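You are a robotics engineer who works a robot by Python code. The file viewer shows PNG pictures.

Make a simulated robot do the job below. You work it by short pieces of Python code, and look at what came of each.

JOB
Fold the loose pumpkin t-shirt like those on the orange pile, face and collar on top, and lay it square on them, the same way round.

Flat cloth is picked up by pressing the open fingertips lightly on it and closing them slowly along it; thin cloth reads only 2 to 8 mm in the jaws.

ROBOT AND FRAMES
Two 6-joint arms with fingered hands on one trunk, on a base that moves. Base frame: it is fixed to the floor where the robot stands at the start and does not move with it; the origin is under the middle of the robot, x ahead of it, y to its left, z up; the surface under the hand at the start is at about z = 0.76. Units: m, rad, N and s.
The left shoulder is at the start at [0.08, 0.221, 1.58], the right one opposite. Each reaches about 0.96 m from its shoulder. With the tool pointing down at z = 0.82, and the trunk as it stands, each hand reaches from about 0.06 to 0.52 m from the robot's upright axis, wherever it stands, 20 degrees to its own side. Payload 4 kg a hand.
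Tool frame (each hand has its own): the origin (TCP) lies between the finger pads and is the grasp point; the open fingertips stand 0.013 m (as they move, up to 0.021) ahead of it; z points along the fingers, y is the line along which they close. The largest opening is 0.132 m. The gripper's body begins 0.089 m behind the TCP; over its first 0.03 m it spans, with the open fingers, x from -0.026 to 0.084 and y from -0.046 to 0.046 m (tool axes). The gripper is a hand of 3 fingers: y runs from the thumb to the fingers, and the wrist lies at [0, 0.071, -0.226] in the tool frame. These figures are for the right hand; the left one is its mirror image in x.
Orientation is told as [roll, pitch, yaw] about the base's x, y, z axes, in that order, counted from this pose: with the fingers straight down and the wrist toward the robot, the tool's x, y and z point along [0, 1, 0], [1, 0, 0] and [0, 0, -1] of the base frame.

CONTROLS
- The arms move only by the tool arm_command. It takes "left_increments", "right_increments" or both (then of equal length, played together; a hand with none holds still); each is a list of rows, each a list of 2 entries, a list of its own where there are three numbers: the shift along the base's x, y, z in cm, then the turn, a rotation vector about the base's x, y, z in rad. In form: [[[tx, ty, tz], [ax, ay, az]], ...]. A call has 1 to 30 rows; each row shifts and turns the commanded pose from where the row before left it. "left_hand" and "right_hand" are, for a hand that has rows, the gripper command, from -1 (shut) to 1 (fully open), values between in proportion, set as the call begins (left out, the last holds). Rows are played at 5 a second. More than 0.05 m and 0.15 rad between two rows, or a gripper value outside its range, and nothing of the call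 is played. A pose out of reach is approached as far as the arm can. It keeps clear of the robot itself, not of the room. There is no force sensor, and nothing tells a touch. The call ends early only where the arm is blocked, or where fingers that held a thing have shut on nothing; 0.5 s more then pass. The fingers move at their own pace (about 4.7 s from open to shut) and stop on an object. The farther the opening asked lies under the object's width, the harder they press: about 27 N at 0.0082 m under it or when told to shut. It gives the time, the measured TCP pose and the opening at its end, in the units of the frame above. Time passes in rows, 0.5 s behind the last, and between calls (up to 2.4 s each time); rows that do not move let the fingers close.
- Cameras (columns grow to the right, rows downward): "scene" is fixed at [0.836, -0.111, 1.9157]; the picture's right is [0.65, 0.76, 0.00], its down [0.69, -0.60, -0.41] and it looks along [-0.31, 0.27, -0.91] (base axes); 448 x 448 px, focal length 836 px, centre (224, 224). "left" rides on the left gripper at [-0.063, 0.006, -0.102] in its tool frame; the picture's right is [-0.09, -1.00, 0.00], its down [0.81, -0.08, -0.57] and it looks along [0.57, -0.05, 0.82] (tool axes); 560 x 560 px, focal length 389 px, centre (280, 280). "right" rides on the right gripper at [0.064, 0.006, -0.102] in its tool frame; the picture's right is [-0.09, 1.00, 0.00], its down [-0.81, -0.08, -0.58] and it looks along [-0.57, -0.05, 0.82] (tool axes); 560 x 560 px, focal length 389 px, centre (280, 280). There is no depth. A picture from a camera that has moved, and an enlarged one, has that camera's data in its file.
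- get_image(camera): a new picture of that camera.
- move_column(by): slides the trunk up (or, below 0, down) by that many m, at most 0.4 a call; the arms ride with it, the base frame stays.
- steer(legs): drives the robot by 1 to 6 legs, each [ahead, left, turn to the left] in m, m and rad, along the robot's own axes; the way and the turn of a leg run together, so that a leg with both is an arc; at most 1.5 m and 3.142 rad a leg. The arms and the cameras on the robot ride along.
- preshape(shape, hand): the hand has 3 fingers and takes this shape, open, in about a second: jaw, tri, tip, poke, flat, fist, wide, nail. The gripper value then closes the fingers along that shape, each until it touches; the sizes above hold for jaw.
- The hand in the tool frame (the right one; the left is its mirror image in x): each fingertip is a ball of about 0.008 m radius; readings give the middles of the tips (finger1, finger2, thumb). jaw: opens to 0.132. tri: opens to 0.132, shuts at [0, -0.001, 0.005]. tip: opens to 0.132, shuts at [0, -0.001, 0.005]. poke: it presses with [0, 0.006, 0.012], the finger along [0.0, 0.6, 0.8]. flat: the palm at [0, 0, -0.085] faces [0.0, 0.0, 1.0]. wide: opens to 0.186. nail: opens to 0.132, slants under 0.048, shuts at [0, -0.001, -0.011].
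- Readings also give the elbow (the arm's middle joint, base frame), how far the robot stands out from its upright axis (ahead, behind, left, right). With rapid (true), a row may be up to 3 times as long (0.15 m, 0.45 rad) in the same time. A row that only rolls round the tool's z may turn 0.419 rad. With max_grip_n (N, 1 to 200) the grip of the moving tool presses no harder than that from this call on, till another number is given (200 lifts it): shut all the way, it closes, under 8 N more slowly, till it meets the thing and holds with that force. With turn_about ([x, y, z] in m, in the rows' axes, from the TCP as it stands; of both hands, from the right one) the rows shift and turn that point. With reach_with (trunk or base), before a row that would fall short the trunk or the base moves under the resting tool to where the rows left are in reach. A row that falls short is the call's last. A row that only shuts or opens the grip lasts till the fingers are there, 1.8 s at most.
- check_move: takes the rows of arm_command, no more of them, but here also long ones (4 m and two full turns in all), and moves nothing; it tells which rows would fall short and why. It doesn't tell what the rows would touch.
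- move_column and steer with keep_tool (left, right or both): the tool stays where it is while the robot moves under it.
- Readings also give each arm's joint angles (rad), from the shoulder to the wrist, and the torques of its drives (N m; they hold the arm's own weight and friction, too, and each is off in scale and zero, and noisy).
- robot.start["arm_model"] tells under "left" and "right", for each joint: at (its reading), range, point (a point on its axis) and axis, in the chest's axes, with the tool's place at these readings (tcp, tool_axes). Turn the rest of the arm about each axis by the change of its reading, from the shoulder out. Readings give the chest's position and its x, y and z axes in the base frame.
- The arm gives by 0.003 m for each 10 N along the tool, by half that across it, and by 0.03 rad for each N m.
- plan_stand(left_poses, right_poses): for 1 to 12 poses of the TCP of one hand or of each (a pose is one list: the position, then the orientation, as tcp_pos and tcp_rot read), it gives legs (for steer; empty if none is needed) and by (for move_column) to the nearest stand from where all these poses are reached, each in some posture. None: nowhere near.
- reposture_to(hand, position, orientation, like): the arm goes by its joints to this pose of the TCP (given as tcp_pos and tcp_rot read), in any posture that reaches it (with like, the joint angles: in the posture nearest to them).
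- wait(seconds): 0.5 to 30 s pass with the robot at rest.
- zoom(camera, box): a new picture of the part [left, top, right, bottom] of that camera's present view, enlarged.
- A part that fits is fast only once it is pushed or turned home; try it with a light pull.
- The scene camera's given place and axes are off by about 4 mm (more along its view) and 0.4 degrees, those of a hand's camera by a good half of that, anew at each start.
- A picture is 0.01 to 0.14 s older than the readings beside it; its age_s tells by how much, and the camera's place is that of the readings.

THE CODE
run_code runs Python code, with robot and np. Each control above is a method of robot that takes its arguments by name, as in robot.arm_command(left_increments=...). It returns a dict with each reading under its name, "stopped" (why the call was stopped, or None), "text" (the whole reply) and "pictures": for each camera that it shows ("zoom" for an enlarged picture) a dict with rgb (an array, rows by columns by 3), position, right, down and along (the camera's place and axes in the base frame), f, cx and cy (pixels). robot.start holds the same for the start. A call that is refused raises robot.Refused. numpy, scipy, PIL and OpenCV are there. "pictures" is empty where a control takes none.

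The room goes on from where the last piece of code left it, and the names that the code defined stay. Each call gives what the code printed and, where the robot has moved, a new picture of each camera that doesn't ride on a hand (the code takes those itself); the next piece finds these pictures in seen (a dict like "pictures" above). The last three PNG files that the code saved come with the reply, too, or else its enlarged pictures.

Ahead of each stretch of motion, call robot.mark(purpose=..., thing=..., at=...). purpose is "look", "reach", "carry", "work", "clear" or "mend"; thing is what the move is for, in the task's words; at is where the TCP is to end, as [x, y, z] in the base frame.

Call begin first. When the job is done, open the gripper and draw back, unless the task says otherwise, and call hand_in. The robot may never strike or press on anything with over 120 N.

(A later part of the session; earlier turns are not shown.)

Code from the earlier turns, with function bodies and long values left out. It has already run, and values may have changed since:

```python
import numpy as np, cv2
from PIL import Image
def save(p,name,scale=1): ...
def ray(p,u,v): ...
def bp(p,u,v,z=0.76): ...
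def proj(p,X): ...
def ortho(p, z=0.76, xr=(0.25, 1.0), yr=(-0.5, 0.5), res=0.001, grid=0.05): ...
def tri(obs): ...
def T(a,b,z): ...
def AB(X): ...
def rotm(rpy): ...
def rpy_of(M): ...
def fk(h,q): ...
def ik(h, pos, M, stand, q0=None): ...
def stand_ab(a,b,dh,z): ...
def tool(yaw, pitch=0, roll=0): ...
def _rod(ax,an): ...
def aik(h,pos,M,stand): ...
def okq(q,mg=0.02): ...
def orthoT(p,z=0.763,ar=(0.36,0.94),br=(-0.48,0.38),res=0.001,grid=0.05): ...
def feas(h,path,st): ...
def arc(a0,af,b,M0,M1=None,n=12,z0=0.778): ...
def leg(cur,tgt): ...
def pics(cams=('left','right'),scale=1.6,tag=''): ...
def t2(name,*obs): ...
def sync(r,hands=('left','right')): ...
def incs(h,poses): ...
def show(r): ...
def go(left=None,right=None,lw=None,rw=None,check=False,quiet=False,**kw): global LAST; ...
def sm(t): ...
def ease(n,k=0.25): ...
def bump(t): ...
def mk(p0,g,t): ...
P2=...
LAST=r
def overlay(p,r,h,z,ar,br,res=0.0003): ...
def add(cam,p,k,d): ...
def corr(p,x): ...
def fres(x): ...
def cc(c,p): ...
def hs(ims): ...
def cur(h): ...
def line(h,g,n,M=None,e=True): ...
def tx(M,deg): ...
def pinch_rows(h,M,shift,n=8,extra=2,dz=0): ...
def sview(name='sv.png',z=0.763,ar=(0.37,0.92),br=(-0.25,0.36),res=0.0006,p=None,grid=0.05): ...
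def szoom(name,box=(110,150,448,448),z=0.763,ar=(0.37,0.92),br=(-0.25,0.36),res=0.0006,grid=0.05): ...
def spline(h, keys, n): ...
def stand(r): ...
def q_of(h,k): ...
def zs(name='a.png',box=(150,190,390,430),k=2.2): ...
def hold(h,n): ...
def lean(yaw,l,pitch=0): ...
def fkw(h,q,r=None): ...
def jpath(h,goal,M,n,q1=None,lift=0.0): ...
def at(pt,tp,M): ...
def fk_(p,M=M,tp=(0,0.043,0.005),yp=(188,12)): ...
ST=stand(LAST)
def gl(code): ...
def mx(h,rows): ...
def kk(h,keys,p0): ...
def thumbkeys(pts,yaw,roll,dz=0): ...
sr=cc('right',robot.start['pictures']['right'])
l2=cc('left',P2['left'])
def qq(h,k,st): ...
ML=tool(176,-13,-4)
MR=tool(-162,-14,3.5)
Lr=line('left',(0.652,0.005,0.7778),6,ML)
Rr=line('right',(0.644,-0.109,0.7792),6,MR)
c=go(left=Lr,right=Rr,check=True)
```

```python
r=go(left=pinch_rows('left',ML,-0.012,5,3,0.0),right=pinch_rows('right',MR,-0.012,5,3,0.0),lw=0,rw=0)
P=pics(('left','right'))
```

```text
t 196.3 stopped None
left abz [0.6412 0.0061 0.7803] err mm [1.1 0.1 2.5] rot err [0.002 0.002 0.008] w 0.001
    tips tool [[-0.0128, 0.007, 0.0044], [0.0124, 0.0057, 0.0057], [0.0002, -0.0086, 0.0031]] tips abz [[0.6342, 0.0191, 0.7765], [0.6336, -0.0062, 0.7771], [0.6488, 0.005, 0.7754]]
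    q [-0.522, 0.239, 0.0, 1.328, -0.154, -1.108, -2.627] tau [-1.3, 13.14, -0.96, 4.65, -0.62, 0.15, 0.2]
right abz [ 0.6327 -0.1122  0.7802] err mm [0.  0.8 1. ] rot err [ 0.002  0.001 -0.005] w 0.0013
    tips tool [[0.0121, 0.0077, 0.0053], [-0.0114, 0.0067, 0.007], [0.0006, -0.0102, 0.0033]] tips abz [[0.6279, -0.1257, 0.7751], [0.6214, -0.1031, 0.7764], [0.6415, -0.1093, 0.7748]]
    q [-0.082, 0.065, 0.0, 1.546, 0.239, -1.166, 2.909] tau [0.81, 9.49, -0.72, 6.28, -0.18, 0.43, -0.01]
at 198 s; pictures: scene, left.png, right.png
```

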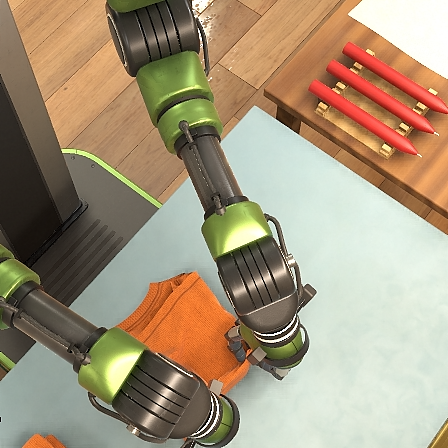

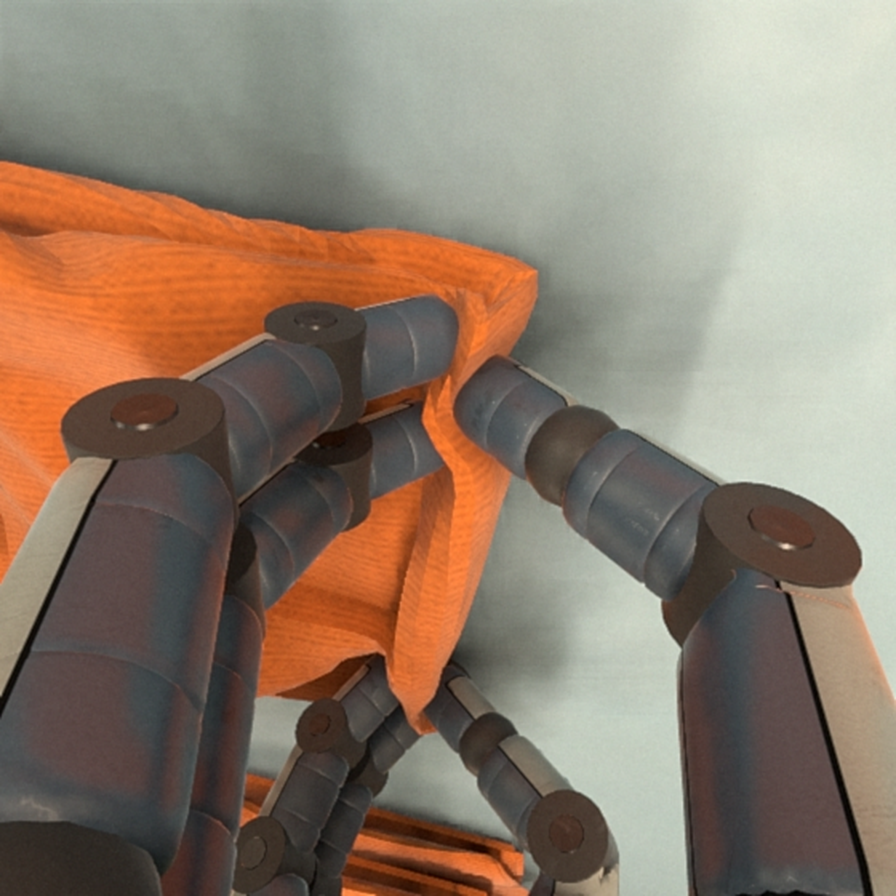

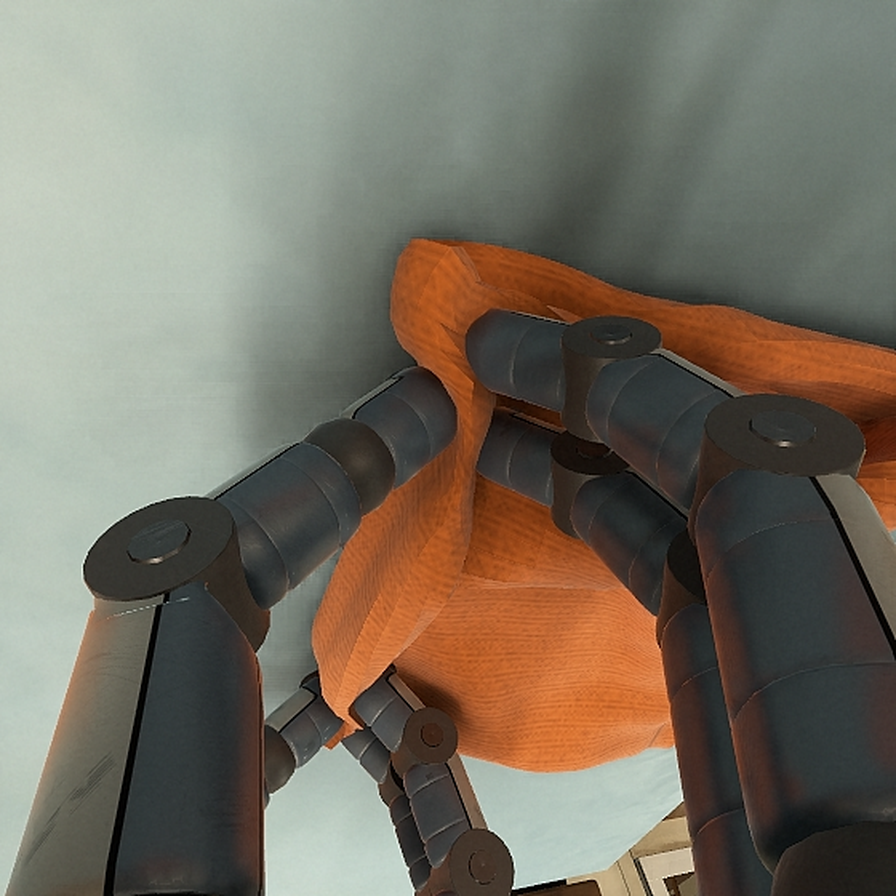

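```python
robot.mark(purpose='carry',thing='folded pumpkin t-shirt to the orange pile',at=T(0.505,-0.273,0.825).tolist())
KL=[(*cur('left'),176,-13,-4),(0.636,0.005,0.82,177,-11,-4),(0.63,0.001,0.89,178,-6,-4),(0.645,-0.007,0.955,180,0,-5),(0.685,-0.016,1.0,181,4,-5),(0.735,-0.022,1.012,181,6,-5)]
KR=[(*cur('right'),-162,-14,3.5),(0.63,-0.114,0.8215,-161,-12,5),(0.627,-0.118,0.8915,-160,-6,7),(0.645,-0.126,0.9565,-159,0,8),(0.687,-0.135,1.0015,-158,4,8),(0.737,-0.141,1.0135,-158,6,8)]
print([q_of('right',k)[-1] for k in KR])
Lr=spline('left',KL,24); Rr=spline('right',KR,24)
print(mx('left',Lr),mx('right',Rr))
c=go(left=Lr,right=Rr,check=True)
if 'every row' in c['text']:
    r=go(left=Lr,right=Rr)
    P=pics(('left','right'))
    Z=zs('a.png',(150,248,400,448),1.8)
```

```text
[np.float64(2.9), np.float64(2.9), np.float64(2.9), np.float64(2.89), np.float64(2.88), np.float64(2.86)]
(np.float64(1.88), np.float64(0.03)) (np.float64(1.88), np.float64(0.032))
every row is in reach
left fingertips at the last pose, as now bent (base frame): [[0.718, 0.126, 1.005], [0.724, 0.103, 1.006], [0.736, 0.118, 1.01]]
right fingertips at the last pose, as now bent (base frame): [[0.75, -0.014, 1.005], [0.738, 0.007, 1.006], [0.757, 0.005, 1.01]]
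t 203.5 stopped None
left abz [ 0.7356 -0.0218  1.0118] err mm [ 0.6  0.2 -0.2] rot err [0.002 0.004 0.008] w 0.0005
    tips tool [[-0.0125, 0.0059, 0.0043], [0.0124, 0.0057, 0.0057], [-0.0002, -0.0084, 0.0024]] tips abz [[0.7299, -0.0099, 1.0059], [0.7309, -0.0348, 1.0067], [0.7442, -0.0215, 1.0102]]
    q [-0.56, 0.419, 0.0, 1.703, -0.358, -1.395, -2.592] tau [0.2, 21.1, -1.43, 5.91, -0.82, 0.61, 0.07]
right abz [ 0.736  -0.1402  1.0115] err mm [-1.   0.8 -2. ] rot err [ 0.001  0.004 -0.   ] w 0.0008
    tips tool [[0.012, 0.0067, 0.0041], [-0.0114, 0.0067, 0.007], [0.0006, -0.0086, 0.0031]] tips abz [[0.7346, -0.1531, 1.0054], [0.7262, -0.1311, 1.0047], [0.7444, -0.1373, 1.0096]]
    q [0.033, 0.246, 0.0, 1.95, 0.37, -1.421, 2.862] tau [1.79, 16.39, -0.3, 8.25, -0.11, 0.81, 0.06]
at 204 s; pictures: scene, left.png, right.png, a.png
```

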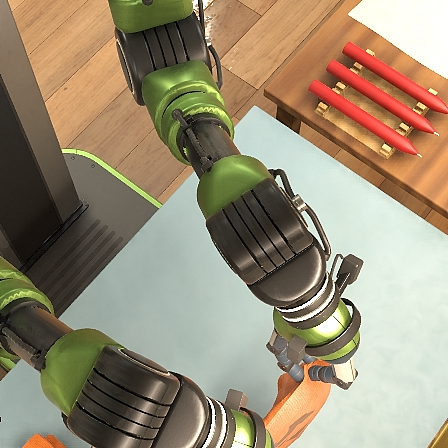

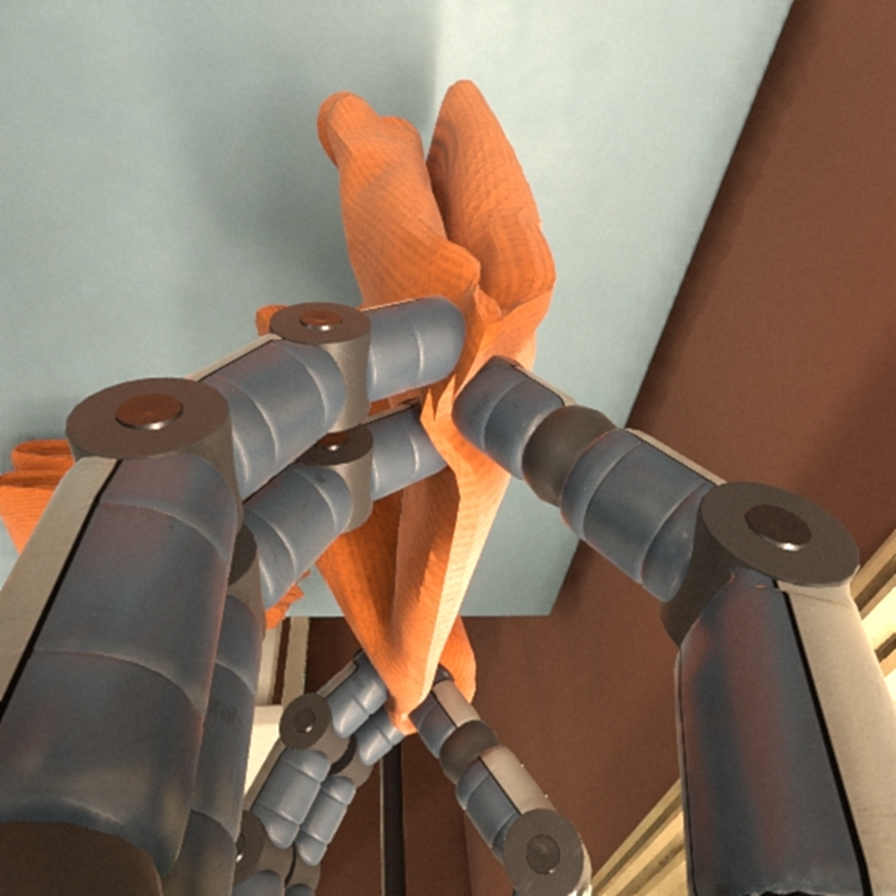

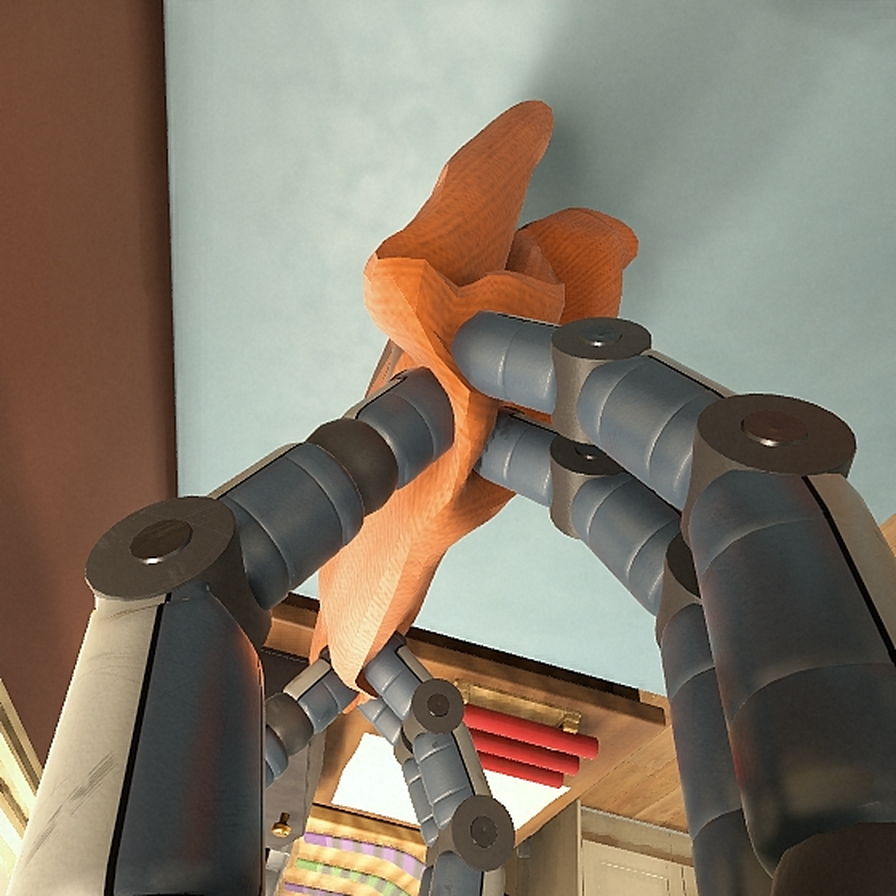

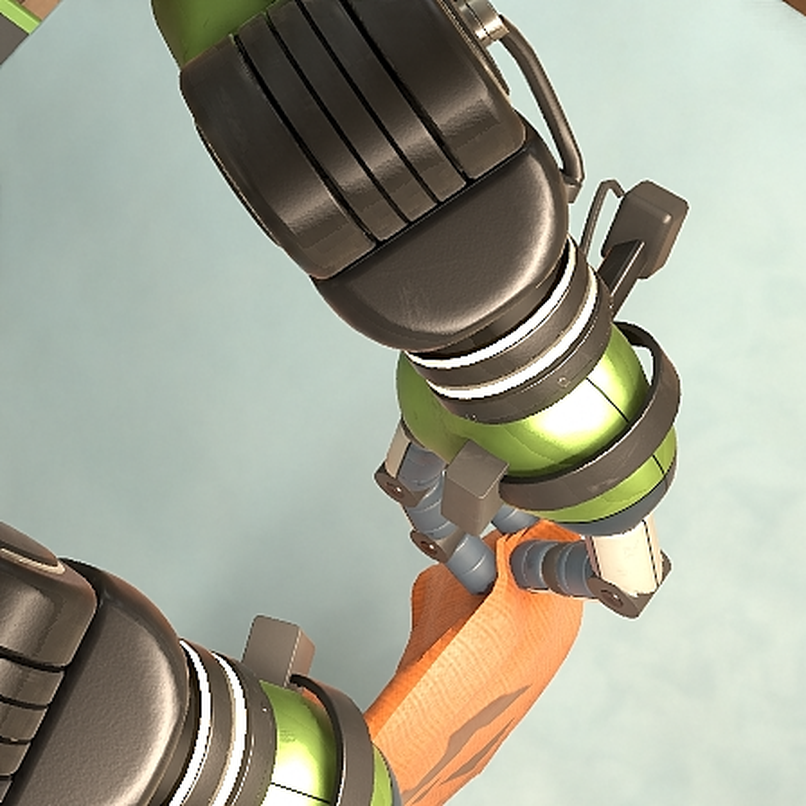

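```python
Lc=cc('left',P['left']); Rc_=cc('right',P['right'])
for nm,c_,u,v,z in [('L hem',Lc,340,100,0.86),('L shoulder',Lc,465,82,0.858),('R shoulder',Rc_,535,102,0.858),('R hem',Rc_,610,225,0.86)]:
    print(nm,AB(bp(c_,u/1.6,v/1.6,z)))
lg=leg(stand(LAST),stand_ab(0.09,-0.21,0,1.41)); print(lg)
r=robot.steer(legs=[lg]); LAST=r; print(r['stopped'],r['robot x, y, heading'],AB(np.array([*r['robot x, y, heading'][:2],0])))
sync(r); ST=stand(LAST); show(r)
P=pics(('left','right'))
```

```text
L hem [ 0.71   -0.0043  0.86  ]
L shoulder [0.7533 0.0056 0.858 ]
R shoulder [ 0.735  -0.1629  0.858 ]
R hem [ 0.6921 -0.1318  0.86  ]
[-0.04915354849565636, -0.24801226748293267, 0.0006228945893904381]
None [0.1261, -0.1888, 0.193] [ 0.0887 -0.209   0.    ]
t 207.2 stopped None
left abz [ 0.687  -0.2701  1.0118] err mm [0. 0. 0.] rot err [0. 0. 0.] w 0.0005
    tips tool [[-0.0125, 0.0059, 0.0043], [0.0124, 0.0057, 0.0057], [-0.0002, -0.0084, 0.0024]] tips abz [[0.6812, -0.2582, 1.0059], [0.6822, -0.2831, 1.0067], [0.6956, -0.2698, 1.0102]]
    q [-0.56, 0.419, 0.0, 1.703, -0.358, -1.395, -2.592] tau [-1.6, 20.58, 0.08, 5.66, -0.74, 0.58, 0.17]
right abz [ 0.6879 -0.3885  1.0117] err mm [0. 0. 0.] rot err [0. 0. 0.] w 0.0008
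    tips tool [[0.012, 0.0067, 0.0041], [-0.0114, 0.0067, 0.007], [0.0006, -0.0086, 0.0031]] tips abz [[0.6866, -0.4014, 1.0056], [0.6782, -0.3794, 1.0049], [0.6964, -0.3856, 1.0098]]
    q [0.033, 0.248, 0.0, 1.948, 0.37, -1.421, 2.861] tau [0.8, 16.87, 0.34, 8.67, -0.07, 0.73, 0.05]
at 208 s; pictures: scene, left.png, right.png
```

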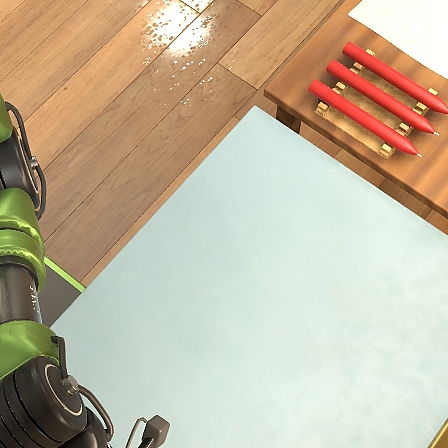

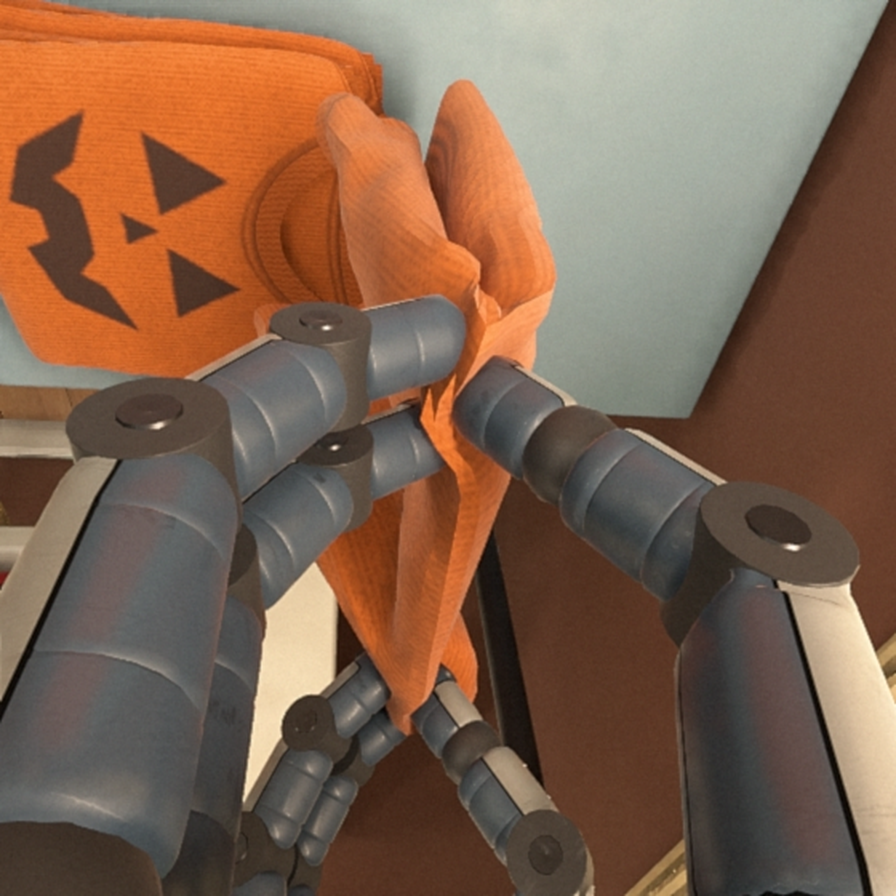

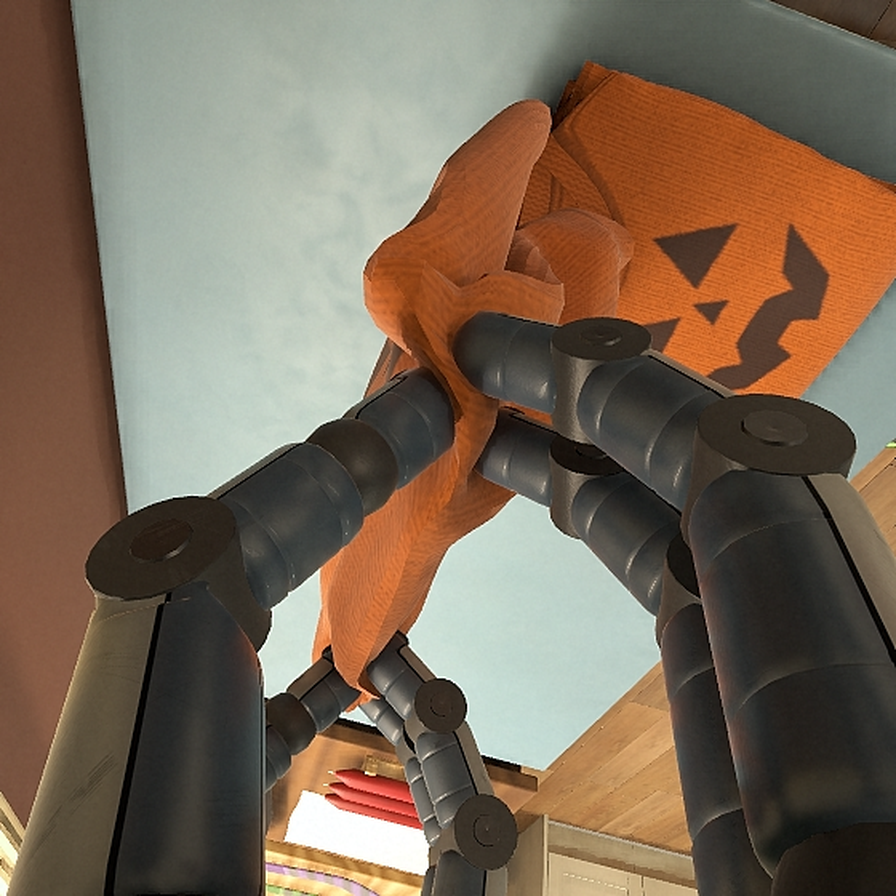

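```python
PH=P
Lc=cc('left',P['left']); Rc_=cc('right',P['right'])
t2('nose tip',(Lc,158/1.6,231/1.6),(Rc_,695/1.6,305/1.6))
t2('right eye apex',(Lc,238/1.6,289/1.6),(Rc_,655/1.6,240/1.6))
t2('right eye outer',(Lc,178/1.6,318/1.6),(Rc_,738/1.6,224/1.6))
t2('mouth right',(Lc,137/1.6,329/1.6),(Rc_,790/1.6,222/1.6))
oL=orthoT(Lc,0.795,(0.44,0.74),(-0.47,-0.20),0.0004,0.02); oR=orthoT(Rc_,0.795,(0.44,0.74),(-0.47,-0.20),0.0004,0.02)
Image.fromarray(np.hstack([oL,oR])).save('o.png')
o0=orthoT(cc('right',robot.start['pictures']['right']),0.795,(0.44,0.74),(-0.47,-0.20),0.0004,0.02); Image.fromarray(o0).save('o0.png')
```

```text
nose tip [ 0.5712 -0.3341  0.7955] [0.0005 0.0005]
right eye apex [ 0.6076 -0.3601  0.7989] [0.0002 0.0002]
right eye outer [ 0.5753 -0.3795  0.7991] [0.0001 0.0001]
mouth right [ 0.5536 -0.3877  0.7991] [0.0003 0.0003]
at 208 s; pictures: o.png, o0.png
```

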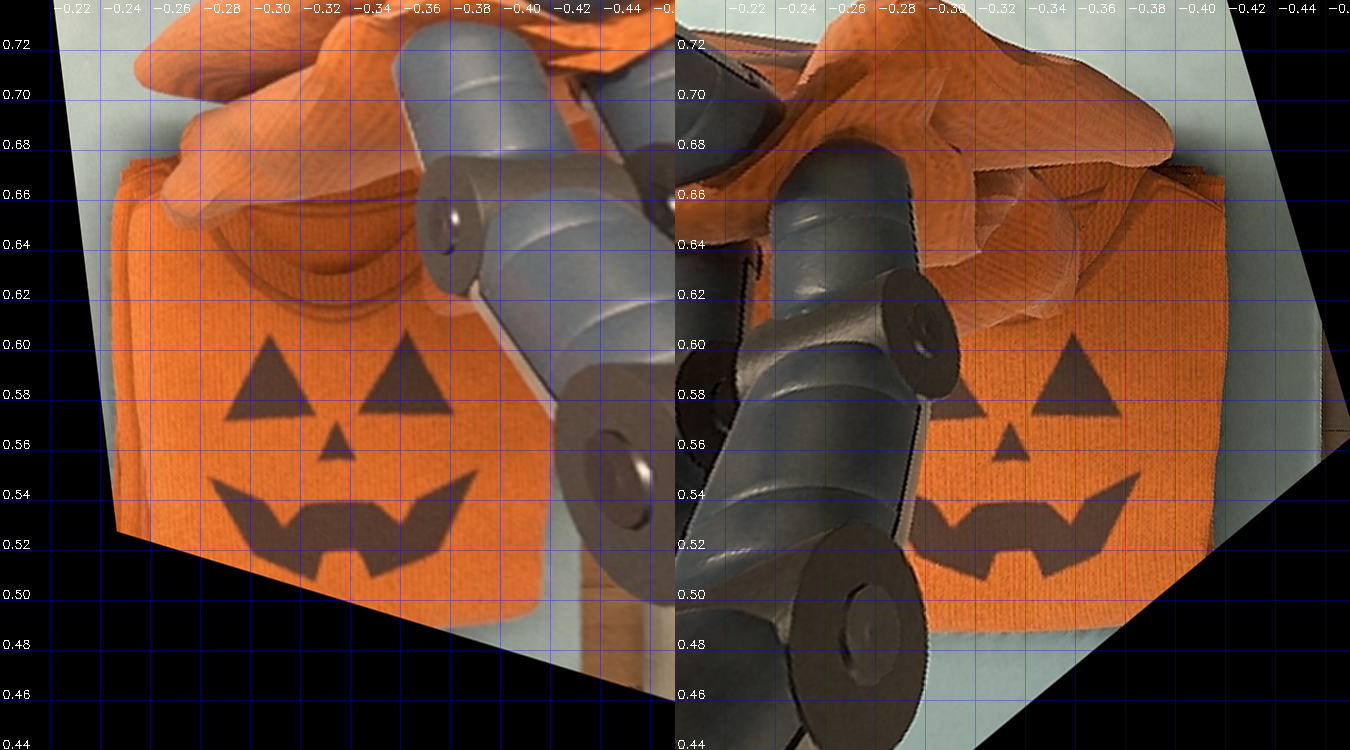

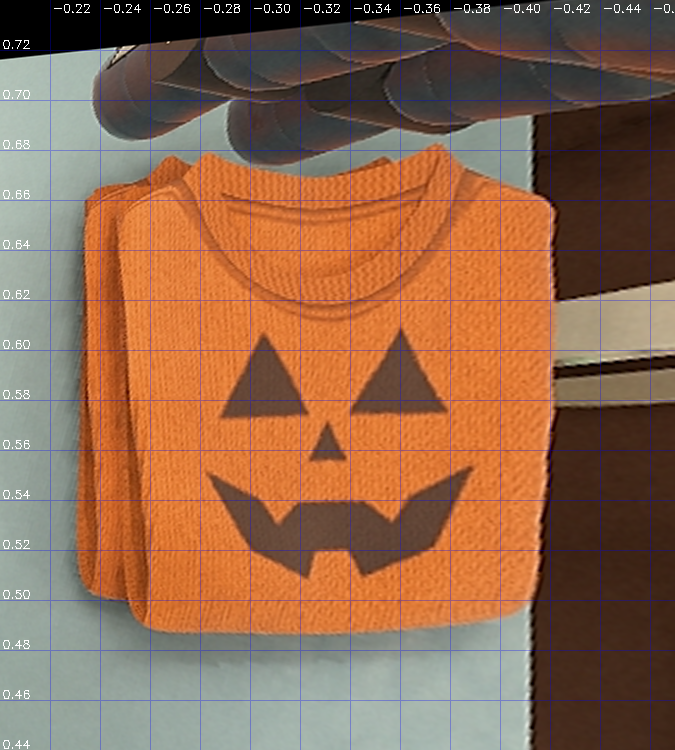

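```python
for nm,c_,u,v,z in [('L hem',Lc,340,100,0.852),('L shoulder',Lc,465,82,0.842),('R shoulder',Rc_,535,102,0.842),('R hem',Rc_,610,225,0.852)]:
    print(nm,AB(bp(c_,u/1.6,v/1.6,z)))
def arc(deg,R_,c=(0.668,0.797)): return (c[0]-R_*np.sin(np.radians(deg)),c[1]+R_*np.cos(np.radians(deg)))
prof=[(0.718,1.0,6),(0.733,0.975,6),(0.712,0.952,8),(0.672,0.948,11),(*arc(17,0.150),15),(*arc(34,0.148),19),(*arc(50,0.148),23),(*arc(64,0.151),27),(*arc(75,0.157),30)]
tw=[0.003,0.005,0.005,0.005,0.004,0.003,0.002,0.001,0]; ro=[8,8,8,8,9,10,11,12,13]
KL=[(*cur('left'),181,6,-5)]+[(a-t,-0.2745,z,181,pt,-5) for (a,z,pt),t in zip(prof,tw)]
KR=[(*(cur('right')+[0,0,0.001]),-158,6,8)]+[(a+t+0.0015,-0.3945,z+0.0015,-159,pt,r_) for (a,z,pt),t,r_ in zip(prof,tw,ro)]
for l_,r_ in zip(KL,KR): print(np.round(l_[:3],3),q_of('left',l_),q_of('right',r_))
print(q_of('left',(0.501,-0.2745,0.827,181,34,-5)),q_of('right',(0.502,-0.3945,0.828,-159,34,13)),q_of('right',(0.502,-0.3945,0.828,-159,32,13)))
Lr=spline('left',KL,30); Rr=spline('right',KR,30)
print(mx('left',Lr),mx('right',Rr))
c=go(left=Lr,right=Rr,check=True)
```

```text
L hem [ 0.6608 -0.2553  0.852 ]
L shoulder [ 0.7065 -0.2463  0.842 ]
R shoulder [ 0.6865 -0.4083  0.842 ]
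R hem [ 0.6425 -0.3779  0.852 ]
[ 0.687 -0.27   1.012] [-0.56  0.42  0.    1.68 -0.35 -1.38 -2.6 ] [ 0.04  0.25  0.    1.94  0.37 -1.41  2.86]
[ 0.715 -0.274  1.   ] [-0.54  0.48  0.    1.56 -0.34 -1.31 -2.59] [ 0.05  0.32  0.    1.8   0.37 -1.35  2.84]
[ 0.728 -0.274  0.975] [-0.53  0.48  0.    1.47 -0.34 -1.23 -2.57] [ 0.05  0.33  0.    1.7   0.38 -1.27  2.81]
[ 0.707 -0.274  0.952] [-0.56  0.4   0.    1.53 -0.39 -1.18 -2.53] [ 0.05  0.24  0.    1.75  0.39 -1.2   2.78]
[ 0.667 -0.274  0.948] [-0.61  0.28  0.    1.67 -0.46 -1.18 -2.47] [ 0.05  0.1   0.    1.9   0.39 -1.16  2.77]
[ 0.62  -0.274  0.94 ] [-0.7   0.15  0.    1.81 -0.56 -1.17 -2.38] [ 0.07 -0.07  0.    2.05  0.43 -1.08  2.73]
[ 0.582 -0.274  0.92 ] [-0.78  0.03  0.    1.86 -0.7  -1.12 -2.24] [ 0.09 -0.24  0.    2.12  0.5  -0.92  2.64]
[ 0.553 -0.274  0.892] [-0.87 -0.06  0.    1.85 -0.85 -1.06 -2.07] [ 0.11 -0.38  0.    2.11  0.63 -0.75  2.49]
[ 0.531 -0.274  0.863] [-0.94 -0.12  0.    1.79 -1.02 -1.03 -1.87] [ 0.13 -0.47  0.    2.06  0.85 -0.59  2.25]
[ 0.516 -0.274  0.838] [-1.   -0.15  0.    1.72 -1.16 -1.02 -1.7 ] [ 0.15 -0.53  0.    1.98  1.12 -0.5   1.95]
[-1.08 -0.17  0.    1.67 -1.29 -1.06 -1.55] [ 0.16 -0.58  0.    1.94  1.44 -0.45  1.61] [ 0.16 -0.57  0.    1.96  1.32 -0.47  1.74]
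(np.float64(1.73), np.float64(0.026)) (np.float64(1.81), np.float64(0.027))
every row is in reach
left fingertips at the last pose, as now bent (base frame): [[0.553, -0.163, 0.83], [0.559, -0.186, 0.83], [0.566, -0.172, 0.84]]
right fingertips at the last pose, as now bent (base frame): [[0.585, -0.303, 0.832], [0.574, -0.281, 0.831], [0.59, -0.287, 0.841]]
at 208 s; pictures: scene
```

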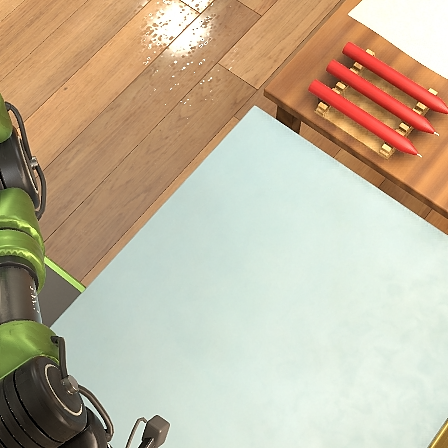

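```python
Lr=spline('left',KL[:7],22); Rr=spline('right',KR[:7],22)
r=go(left=Lr,right=Rr)
P=pics(('left','right'))
```

```text
t 212.7 stopped None
left abz [ 0.5822 -0.2749  0.9203] err mm [-0.  -0.4  0.6] rot err [-0.001  0.003 -0.004] w 0.0005
    tips tool [[-0.0125, 0.0059, 0.0043], [0.0127, 0.0051, 0.005], [-0.0002, -0.0084, 0.0024]] tips abz [[0.5779, -0.2631, 0.9132], [0.5792, -0.2882, 0.9151], [0.591, -0.2746, 0.9207]]
    q [-0.778, 0.024, 0.0, 1.874, -0.689, -1.117, -2.251] tau [-0.52, 11.28, -0.57, 6.49, -0.97, 0.48, 0.2]
right abz [ 0.5895 -0.3941  0.9215] err mm [-0.2  0.4  0.3] rot err [0.001 0.    0.002] w 0.0008
    tips tool [[0.012, 0.0067, 0.0041], [-0.0114, 0.0067, 0.007], [0.0006, -0.0086, 0.0031]] tips abz [[0.589, -0.4067, 0.9147], [0.582, -0.3842, 0.9131], [0.5983, -0.3915, 0.9217]]
    q [0.075, -0.241, 0.0, 2.126, 0.494, -0.922, 2.655] tau [1.88, 4.73, 0.21, 8.81, 0.01, 0.9, 0.07]
at 214 s; pictures: scene, left.png, right.png
```

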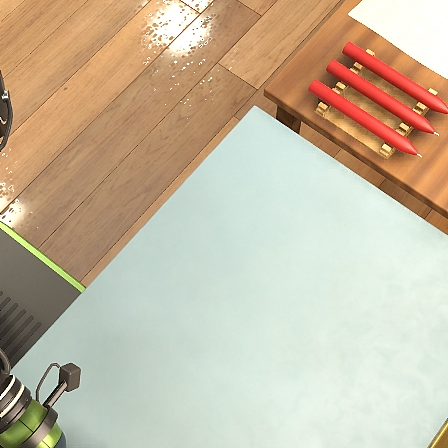

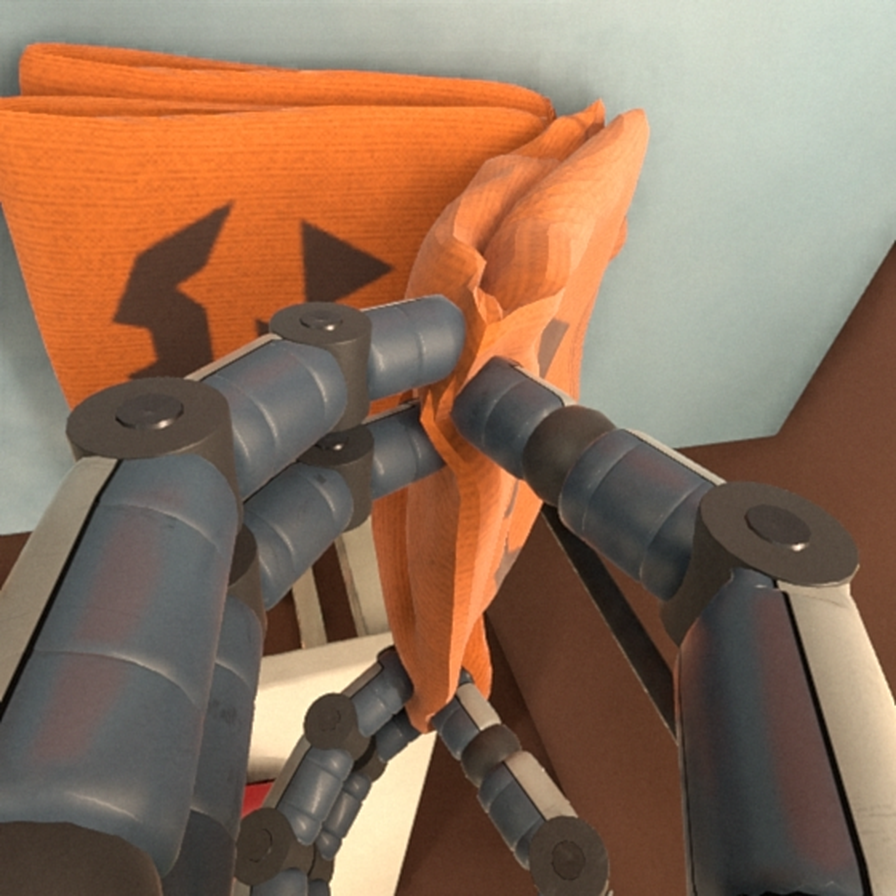

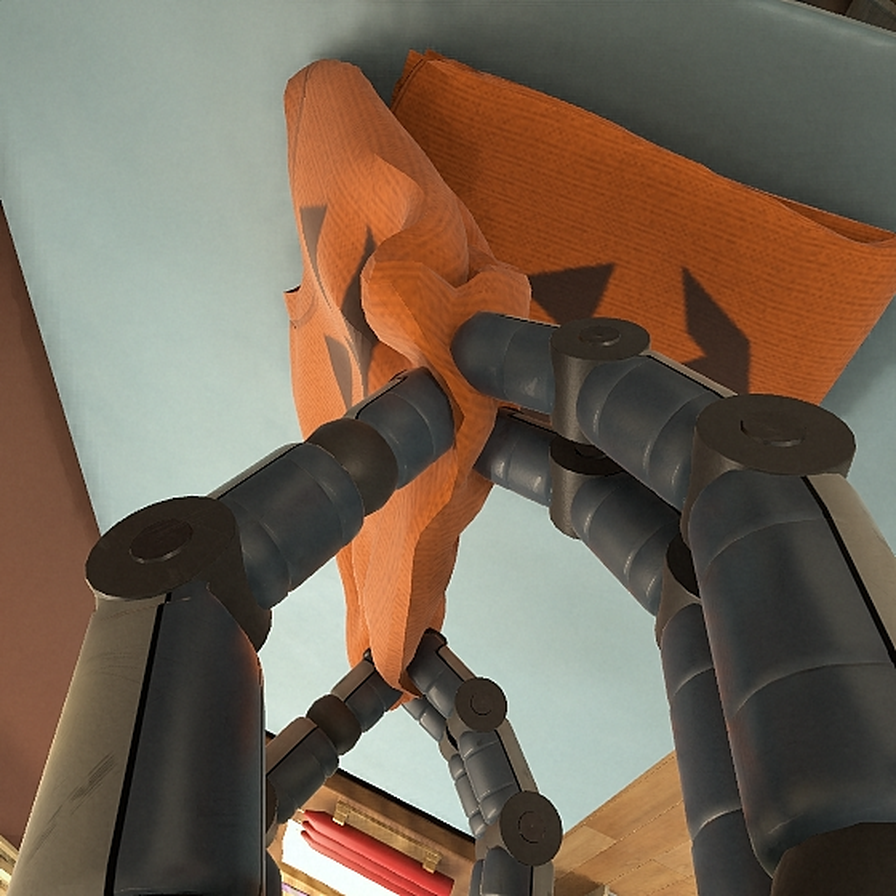

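```python
Lr=spline('left',KL[6:],11); Rr=spline('right',KR[6:],11)
r=go(left=Lr,right=Rr)
P=pics(('left','right'))
Lc=cc('left',P['left']); Rc_=cc('right',P['right'])
oL=orthoT(Lc,0.81,(0.44,0.74),(-0.47,-0.20),0.0004,0.02); oR=orthoT(Rc_,0.81,(0.44,0.74),(-0.47,-0.20),0.0004,0.02)
Image.fromarray(np.hstack([oL,oR])).save('o.png')
```

```text
t 220.0 stopped None
left abz [ 0.5159 -0.275   0.8382] err mm [-0.5 -0.5  0.6] rot err [-0.001 -0.001 -0.004] w 0.0005
    tips tool [[-0.0125, 0.0059, 0.0043], [0.0127, 0.0051, 0.005], [-0.0002, -0.0084, 0.0024]] tips abz [[0.5128, -0.2633, 0.8303], [0.5141, -0.2884, 0.8326], [0.5243, -0.2745, 0.8403]]
    q [-1.004, -0.155, 0.0, 1.731, -1.155, -1.018, -1.7] tau [-0.82, 5.82, -0.72, 5.78, -1.27, -0.12, 0.16]
right abz [ 0.5174 -0.3938  0.8395] err mm [-0.4  0.7  0.4] rot err [-0.     0.001  0.003] w 0.0008
    tips tool [[0.012, 0.0067, 0.0041], [-0.0114, 0.0067, 0.007], [0.0006, -0.0086, 0.0031]] tips abz [[0.5178, -0.4061, 0.832], [0.5119, -0.3833, 0.8304], [0.5261, -0.3917, 0.8415]]
    q [0.134, -0.527, 0.0, 1.99, 1.114, -0.492, 1.967] tau [1.36, -2.38, -0.25, 8.65, 0.23, 0.61, 0.08]
at 222 s; pictures: scene, left.png, right.png, o.png
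```

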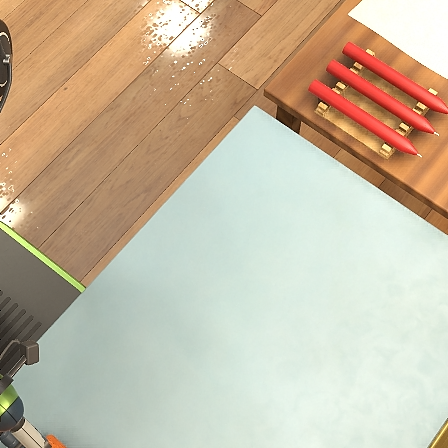

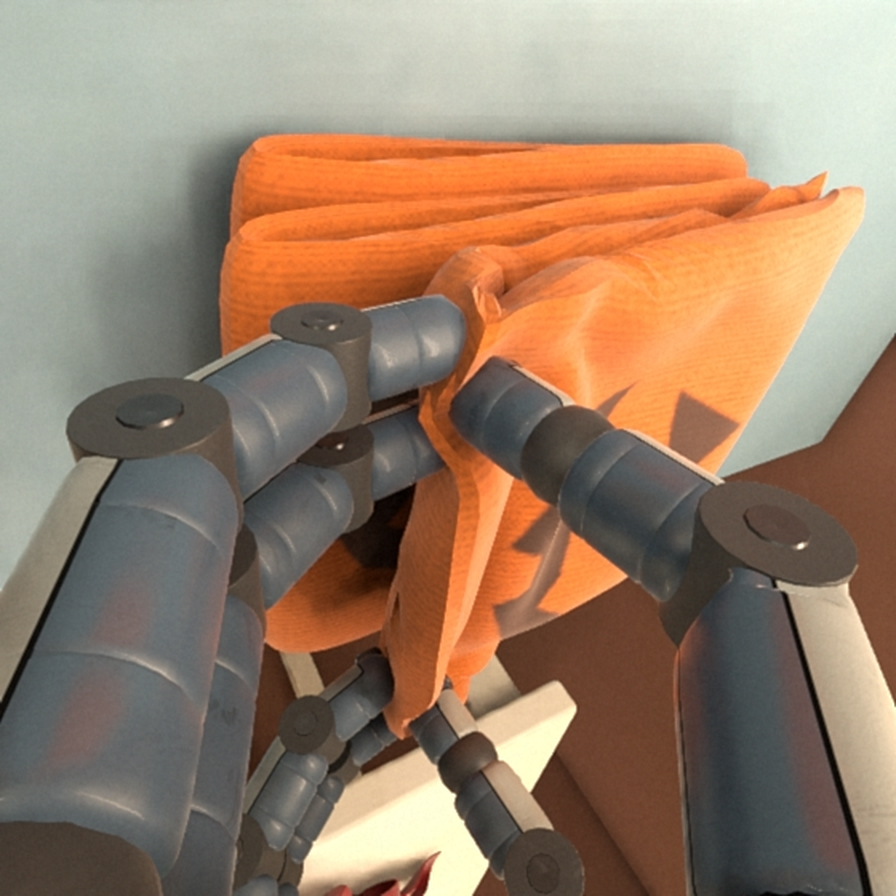

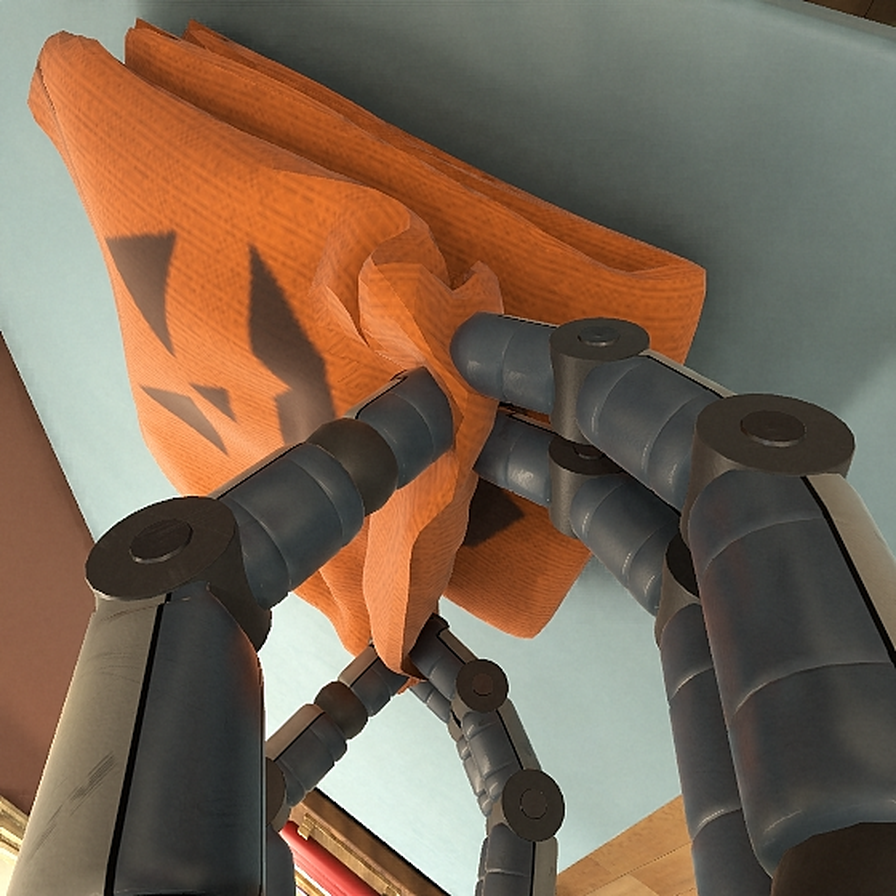

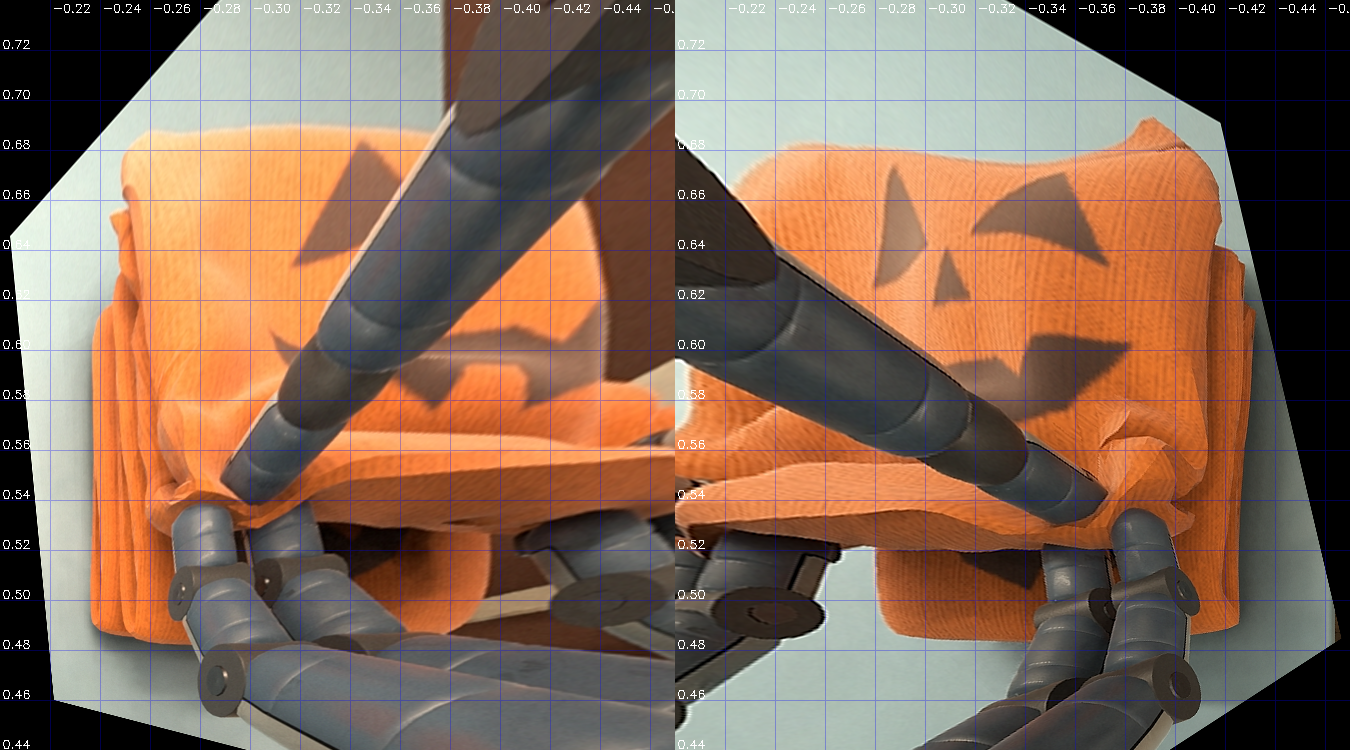

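```python
t2('left eye apex (pile 0.606,-0.306)',(Lc,738/1.6,428/1.6),(Rc_,140/1.6,388/1.6))
t2('left eye outer (pile 0.573,-0.289)',(Lc,680/1.6,392/1.6),(Rc_,228/1.6,455/1.6))
for nm,c_,u,v in [('Lsh',Lc,862,192),('Lhem',Lc,826,173),('Rsh',Rc_,55,35),('Rcollar',Rc_,28,100),('R eye apex',Rc_,105,240),('R eye outer',Rc_,175,232),('R mouth',Rc_,250,243)]:
    print(nm,[np.round(AB(bp(c_,u/1.6,v/1.6,z))[:2],3).tolist() for z in (0.80,0.81,0.82,0.83)])
```

```text
left eye apex (pile 0.606,-0.306) [ 0.6412 -0.3193  0.83  ] [0.0005 0.0005]
left eye outer (pile 0.573,-0.289) [ 0.6095 -0.3021  0.8236] [0.001 0.001]
Lsh [[0.698, -0.254], [0.678, -0.25], [0.658, -0.246], [0.638, -0.242]]
Lhem [[0.671, -0.248], [0.654, -0.244], [0.636, -0.241], [0.618, -0.237]]
Rsh [[0.686, -0.41], [0.67, -0.415], [0.653, -0.421], [0.636, -0.426]]
Rcollar [[0.711, -0.385], [0.692, -0.392], [0.674, -0.4], [0.655, -0.407]]
R eye apex [[0.688, -0.344], [0.671, -0.355], [0.655, -0.366], [0.638, -0.376]]
R eye outer [[0.648, -0.364], [0.634, -0.373], [0.621, -0.382], [0.607, -0.391]]
R mouth [[0.614, -0.374], [0.603, -0.383], [0.592, -0.391], [0.582, -0.399]]
at 222 s; pictures: none, as the robot has not moved
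```

```python
Lr=spline('left',[KL[-1],(0.504,-0.274,0.833,181,33,-5),(0.494,-0.2735,0.827,181,36,-5)],7)
Rr=spline('right',[KR[-1],(0.506,-0.394,0.834,-159,33,13),(0.496,-0.3935,0.828,-159,36,13)],7)
c=go(left=Lr,right=Rr,check=True)
if 'every row' in c['text']:
    r=go(left=Lr,right=Rr)
    P=pics(('left','right'))
    Lc=cc('left',P['left']); Rc_=cc('right',P['right'])
    oL=orthoT(Lc,0.805,(0.44,0.74),(-0.47,-0.20),0.0004,0.02); oR=orthoT(Rc_,0.805,(0.44,0.74),(-0.47,-0.20),0.0004,0.02)
    Image.fromarray(np.hstack([oL,oR])).save('o.png')
```

```text
every row is in reach
left fingertips at the last pose, as now bent (base frame): [[0.532, -0.166, 0.819], [0.538, -0.189, 0.821], [0.544, -0.175, 0.83]]
right fingertips at the last pose, as now bent (base frame): [[0.564, -0.306, 0.821], [0.553, -0.284, 0.819], [0.569, -0.29, 0.831]]
t 223.7 stopped None
left abz [ 0.494  -0.2737  0.8274] err mm [ 0.  -0.2  0.4] rot err [ 0.001  0.001 -0.003] w 0.0005
    tips tool [[-0.0125, 0.0059, 0.0043], [0.0127, 0.0051, 0.005], [-0.0002, -0.0084, 0.0024]] tips abz [[0.4916, -0.262, 0.8193], [0.493, -0.2871, 0.8216], [0.5022, -0.2732, 0.8303]]
    q [-1.108, -0.188, 0.0, 1.676, -1.339, -1.087, -1.504] tau [-0.88, 5.24, -0.88, 6.15, -1.25, -0.32, 0.06]
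right abz [ 0.4954 -0.3931  0.8282] err mm [-0.6  0.4  0.2] rot err [ 0.003  0.002 -0.001] w 0.0008
    tips tool [[0.012, 0.0067, 0.0041], [-0.0114, 0.0067, 0.007], [0.0006, -0.0086, 0.0031]] tips abz [[0.4962, -0.4053, 0.8208], [0.4911, -0.3824, 0.8187], [0.5039, -0.3912, 0.831]]
    q [0.133, -0.604, 0.0, 1.937, 1.588, -0.414, 1.466] tau [1.91, -4.5, 0.51, 8.79, 0.32, 0.45, 0.05]
at 224 s; pictures: scene, left.png, right.png, o.png
```

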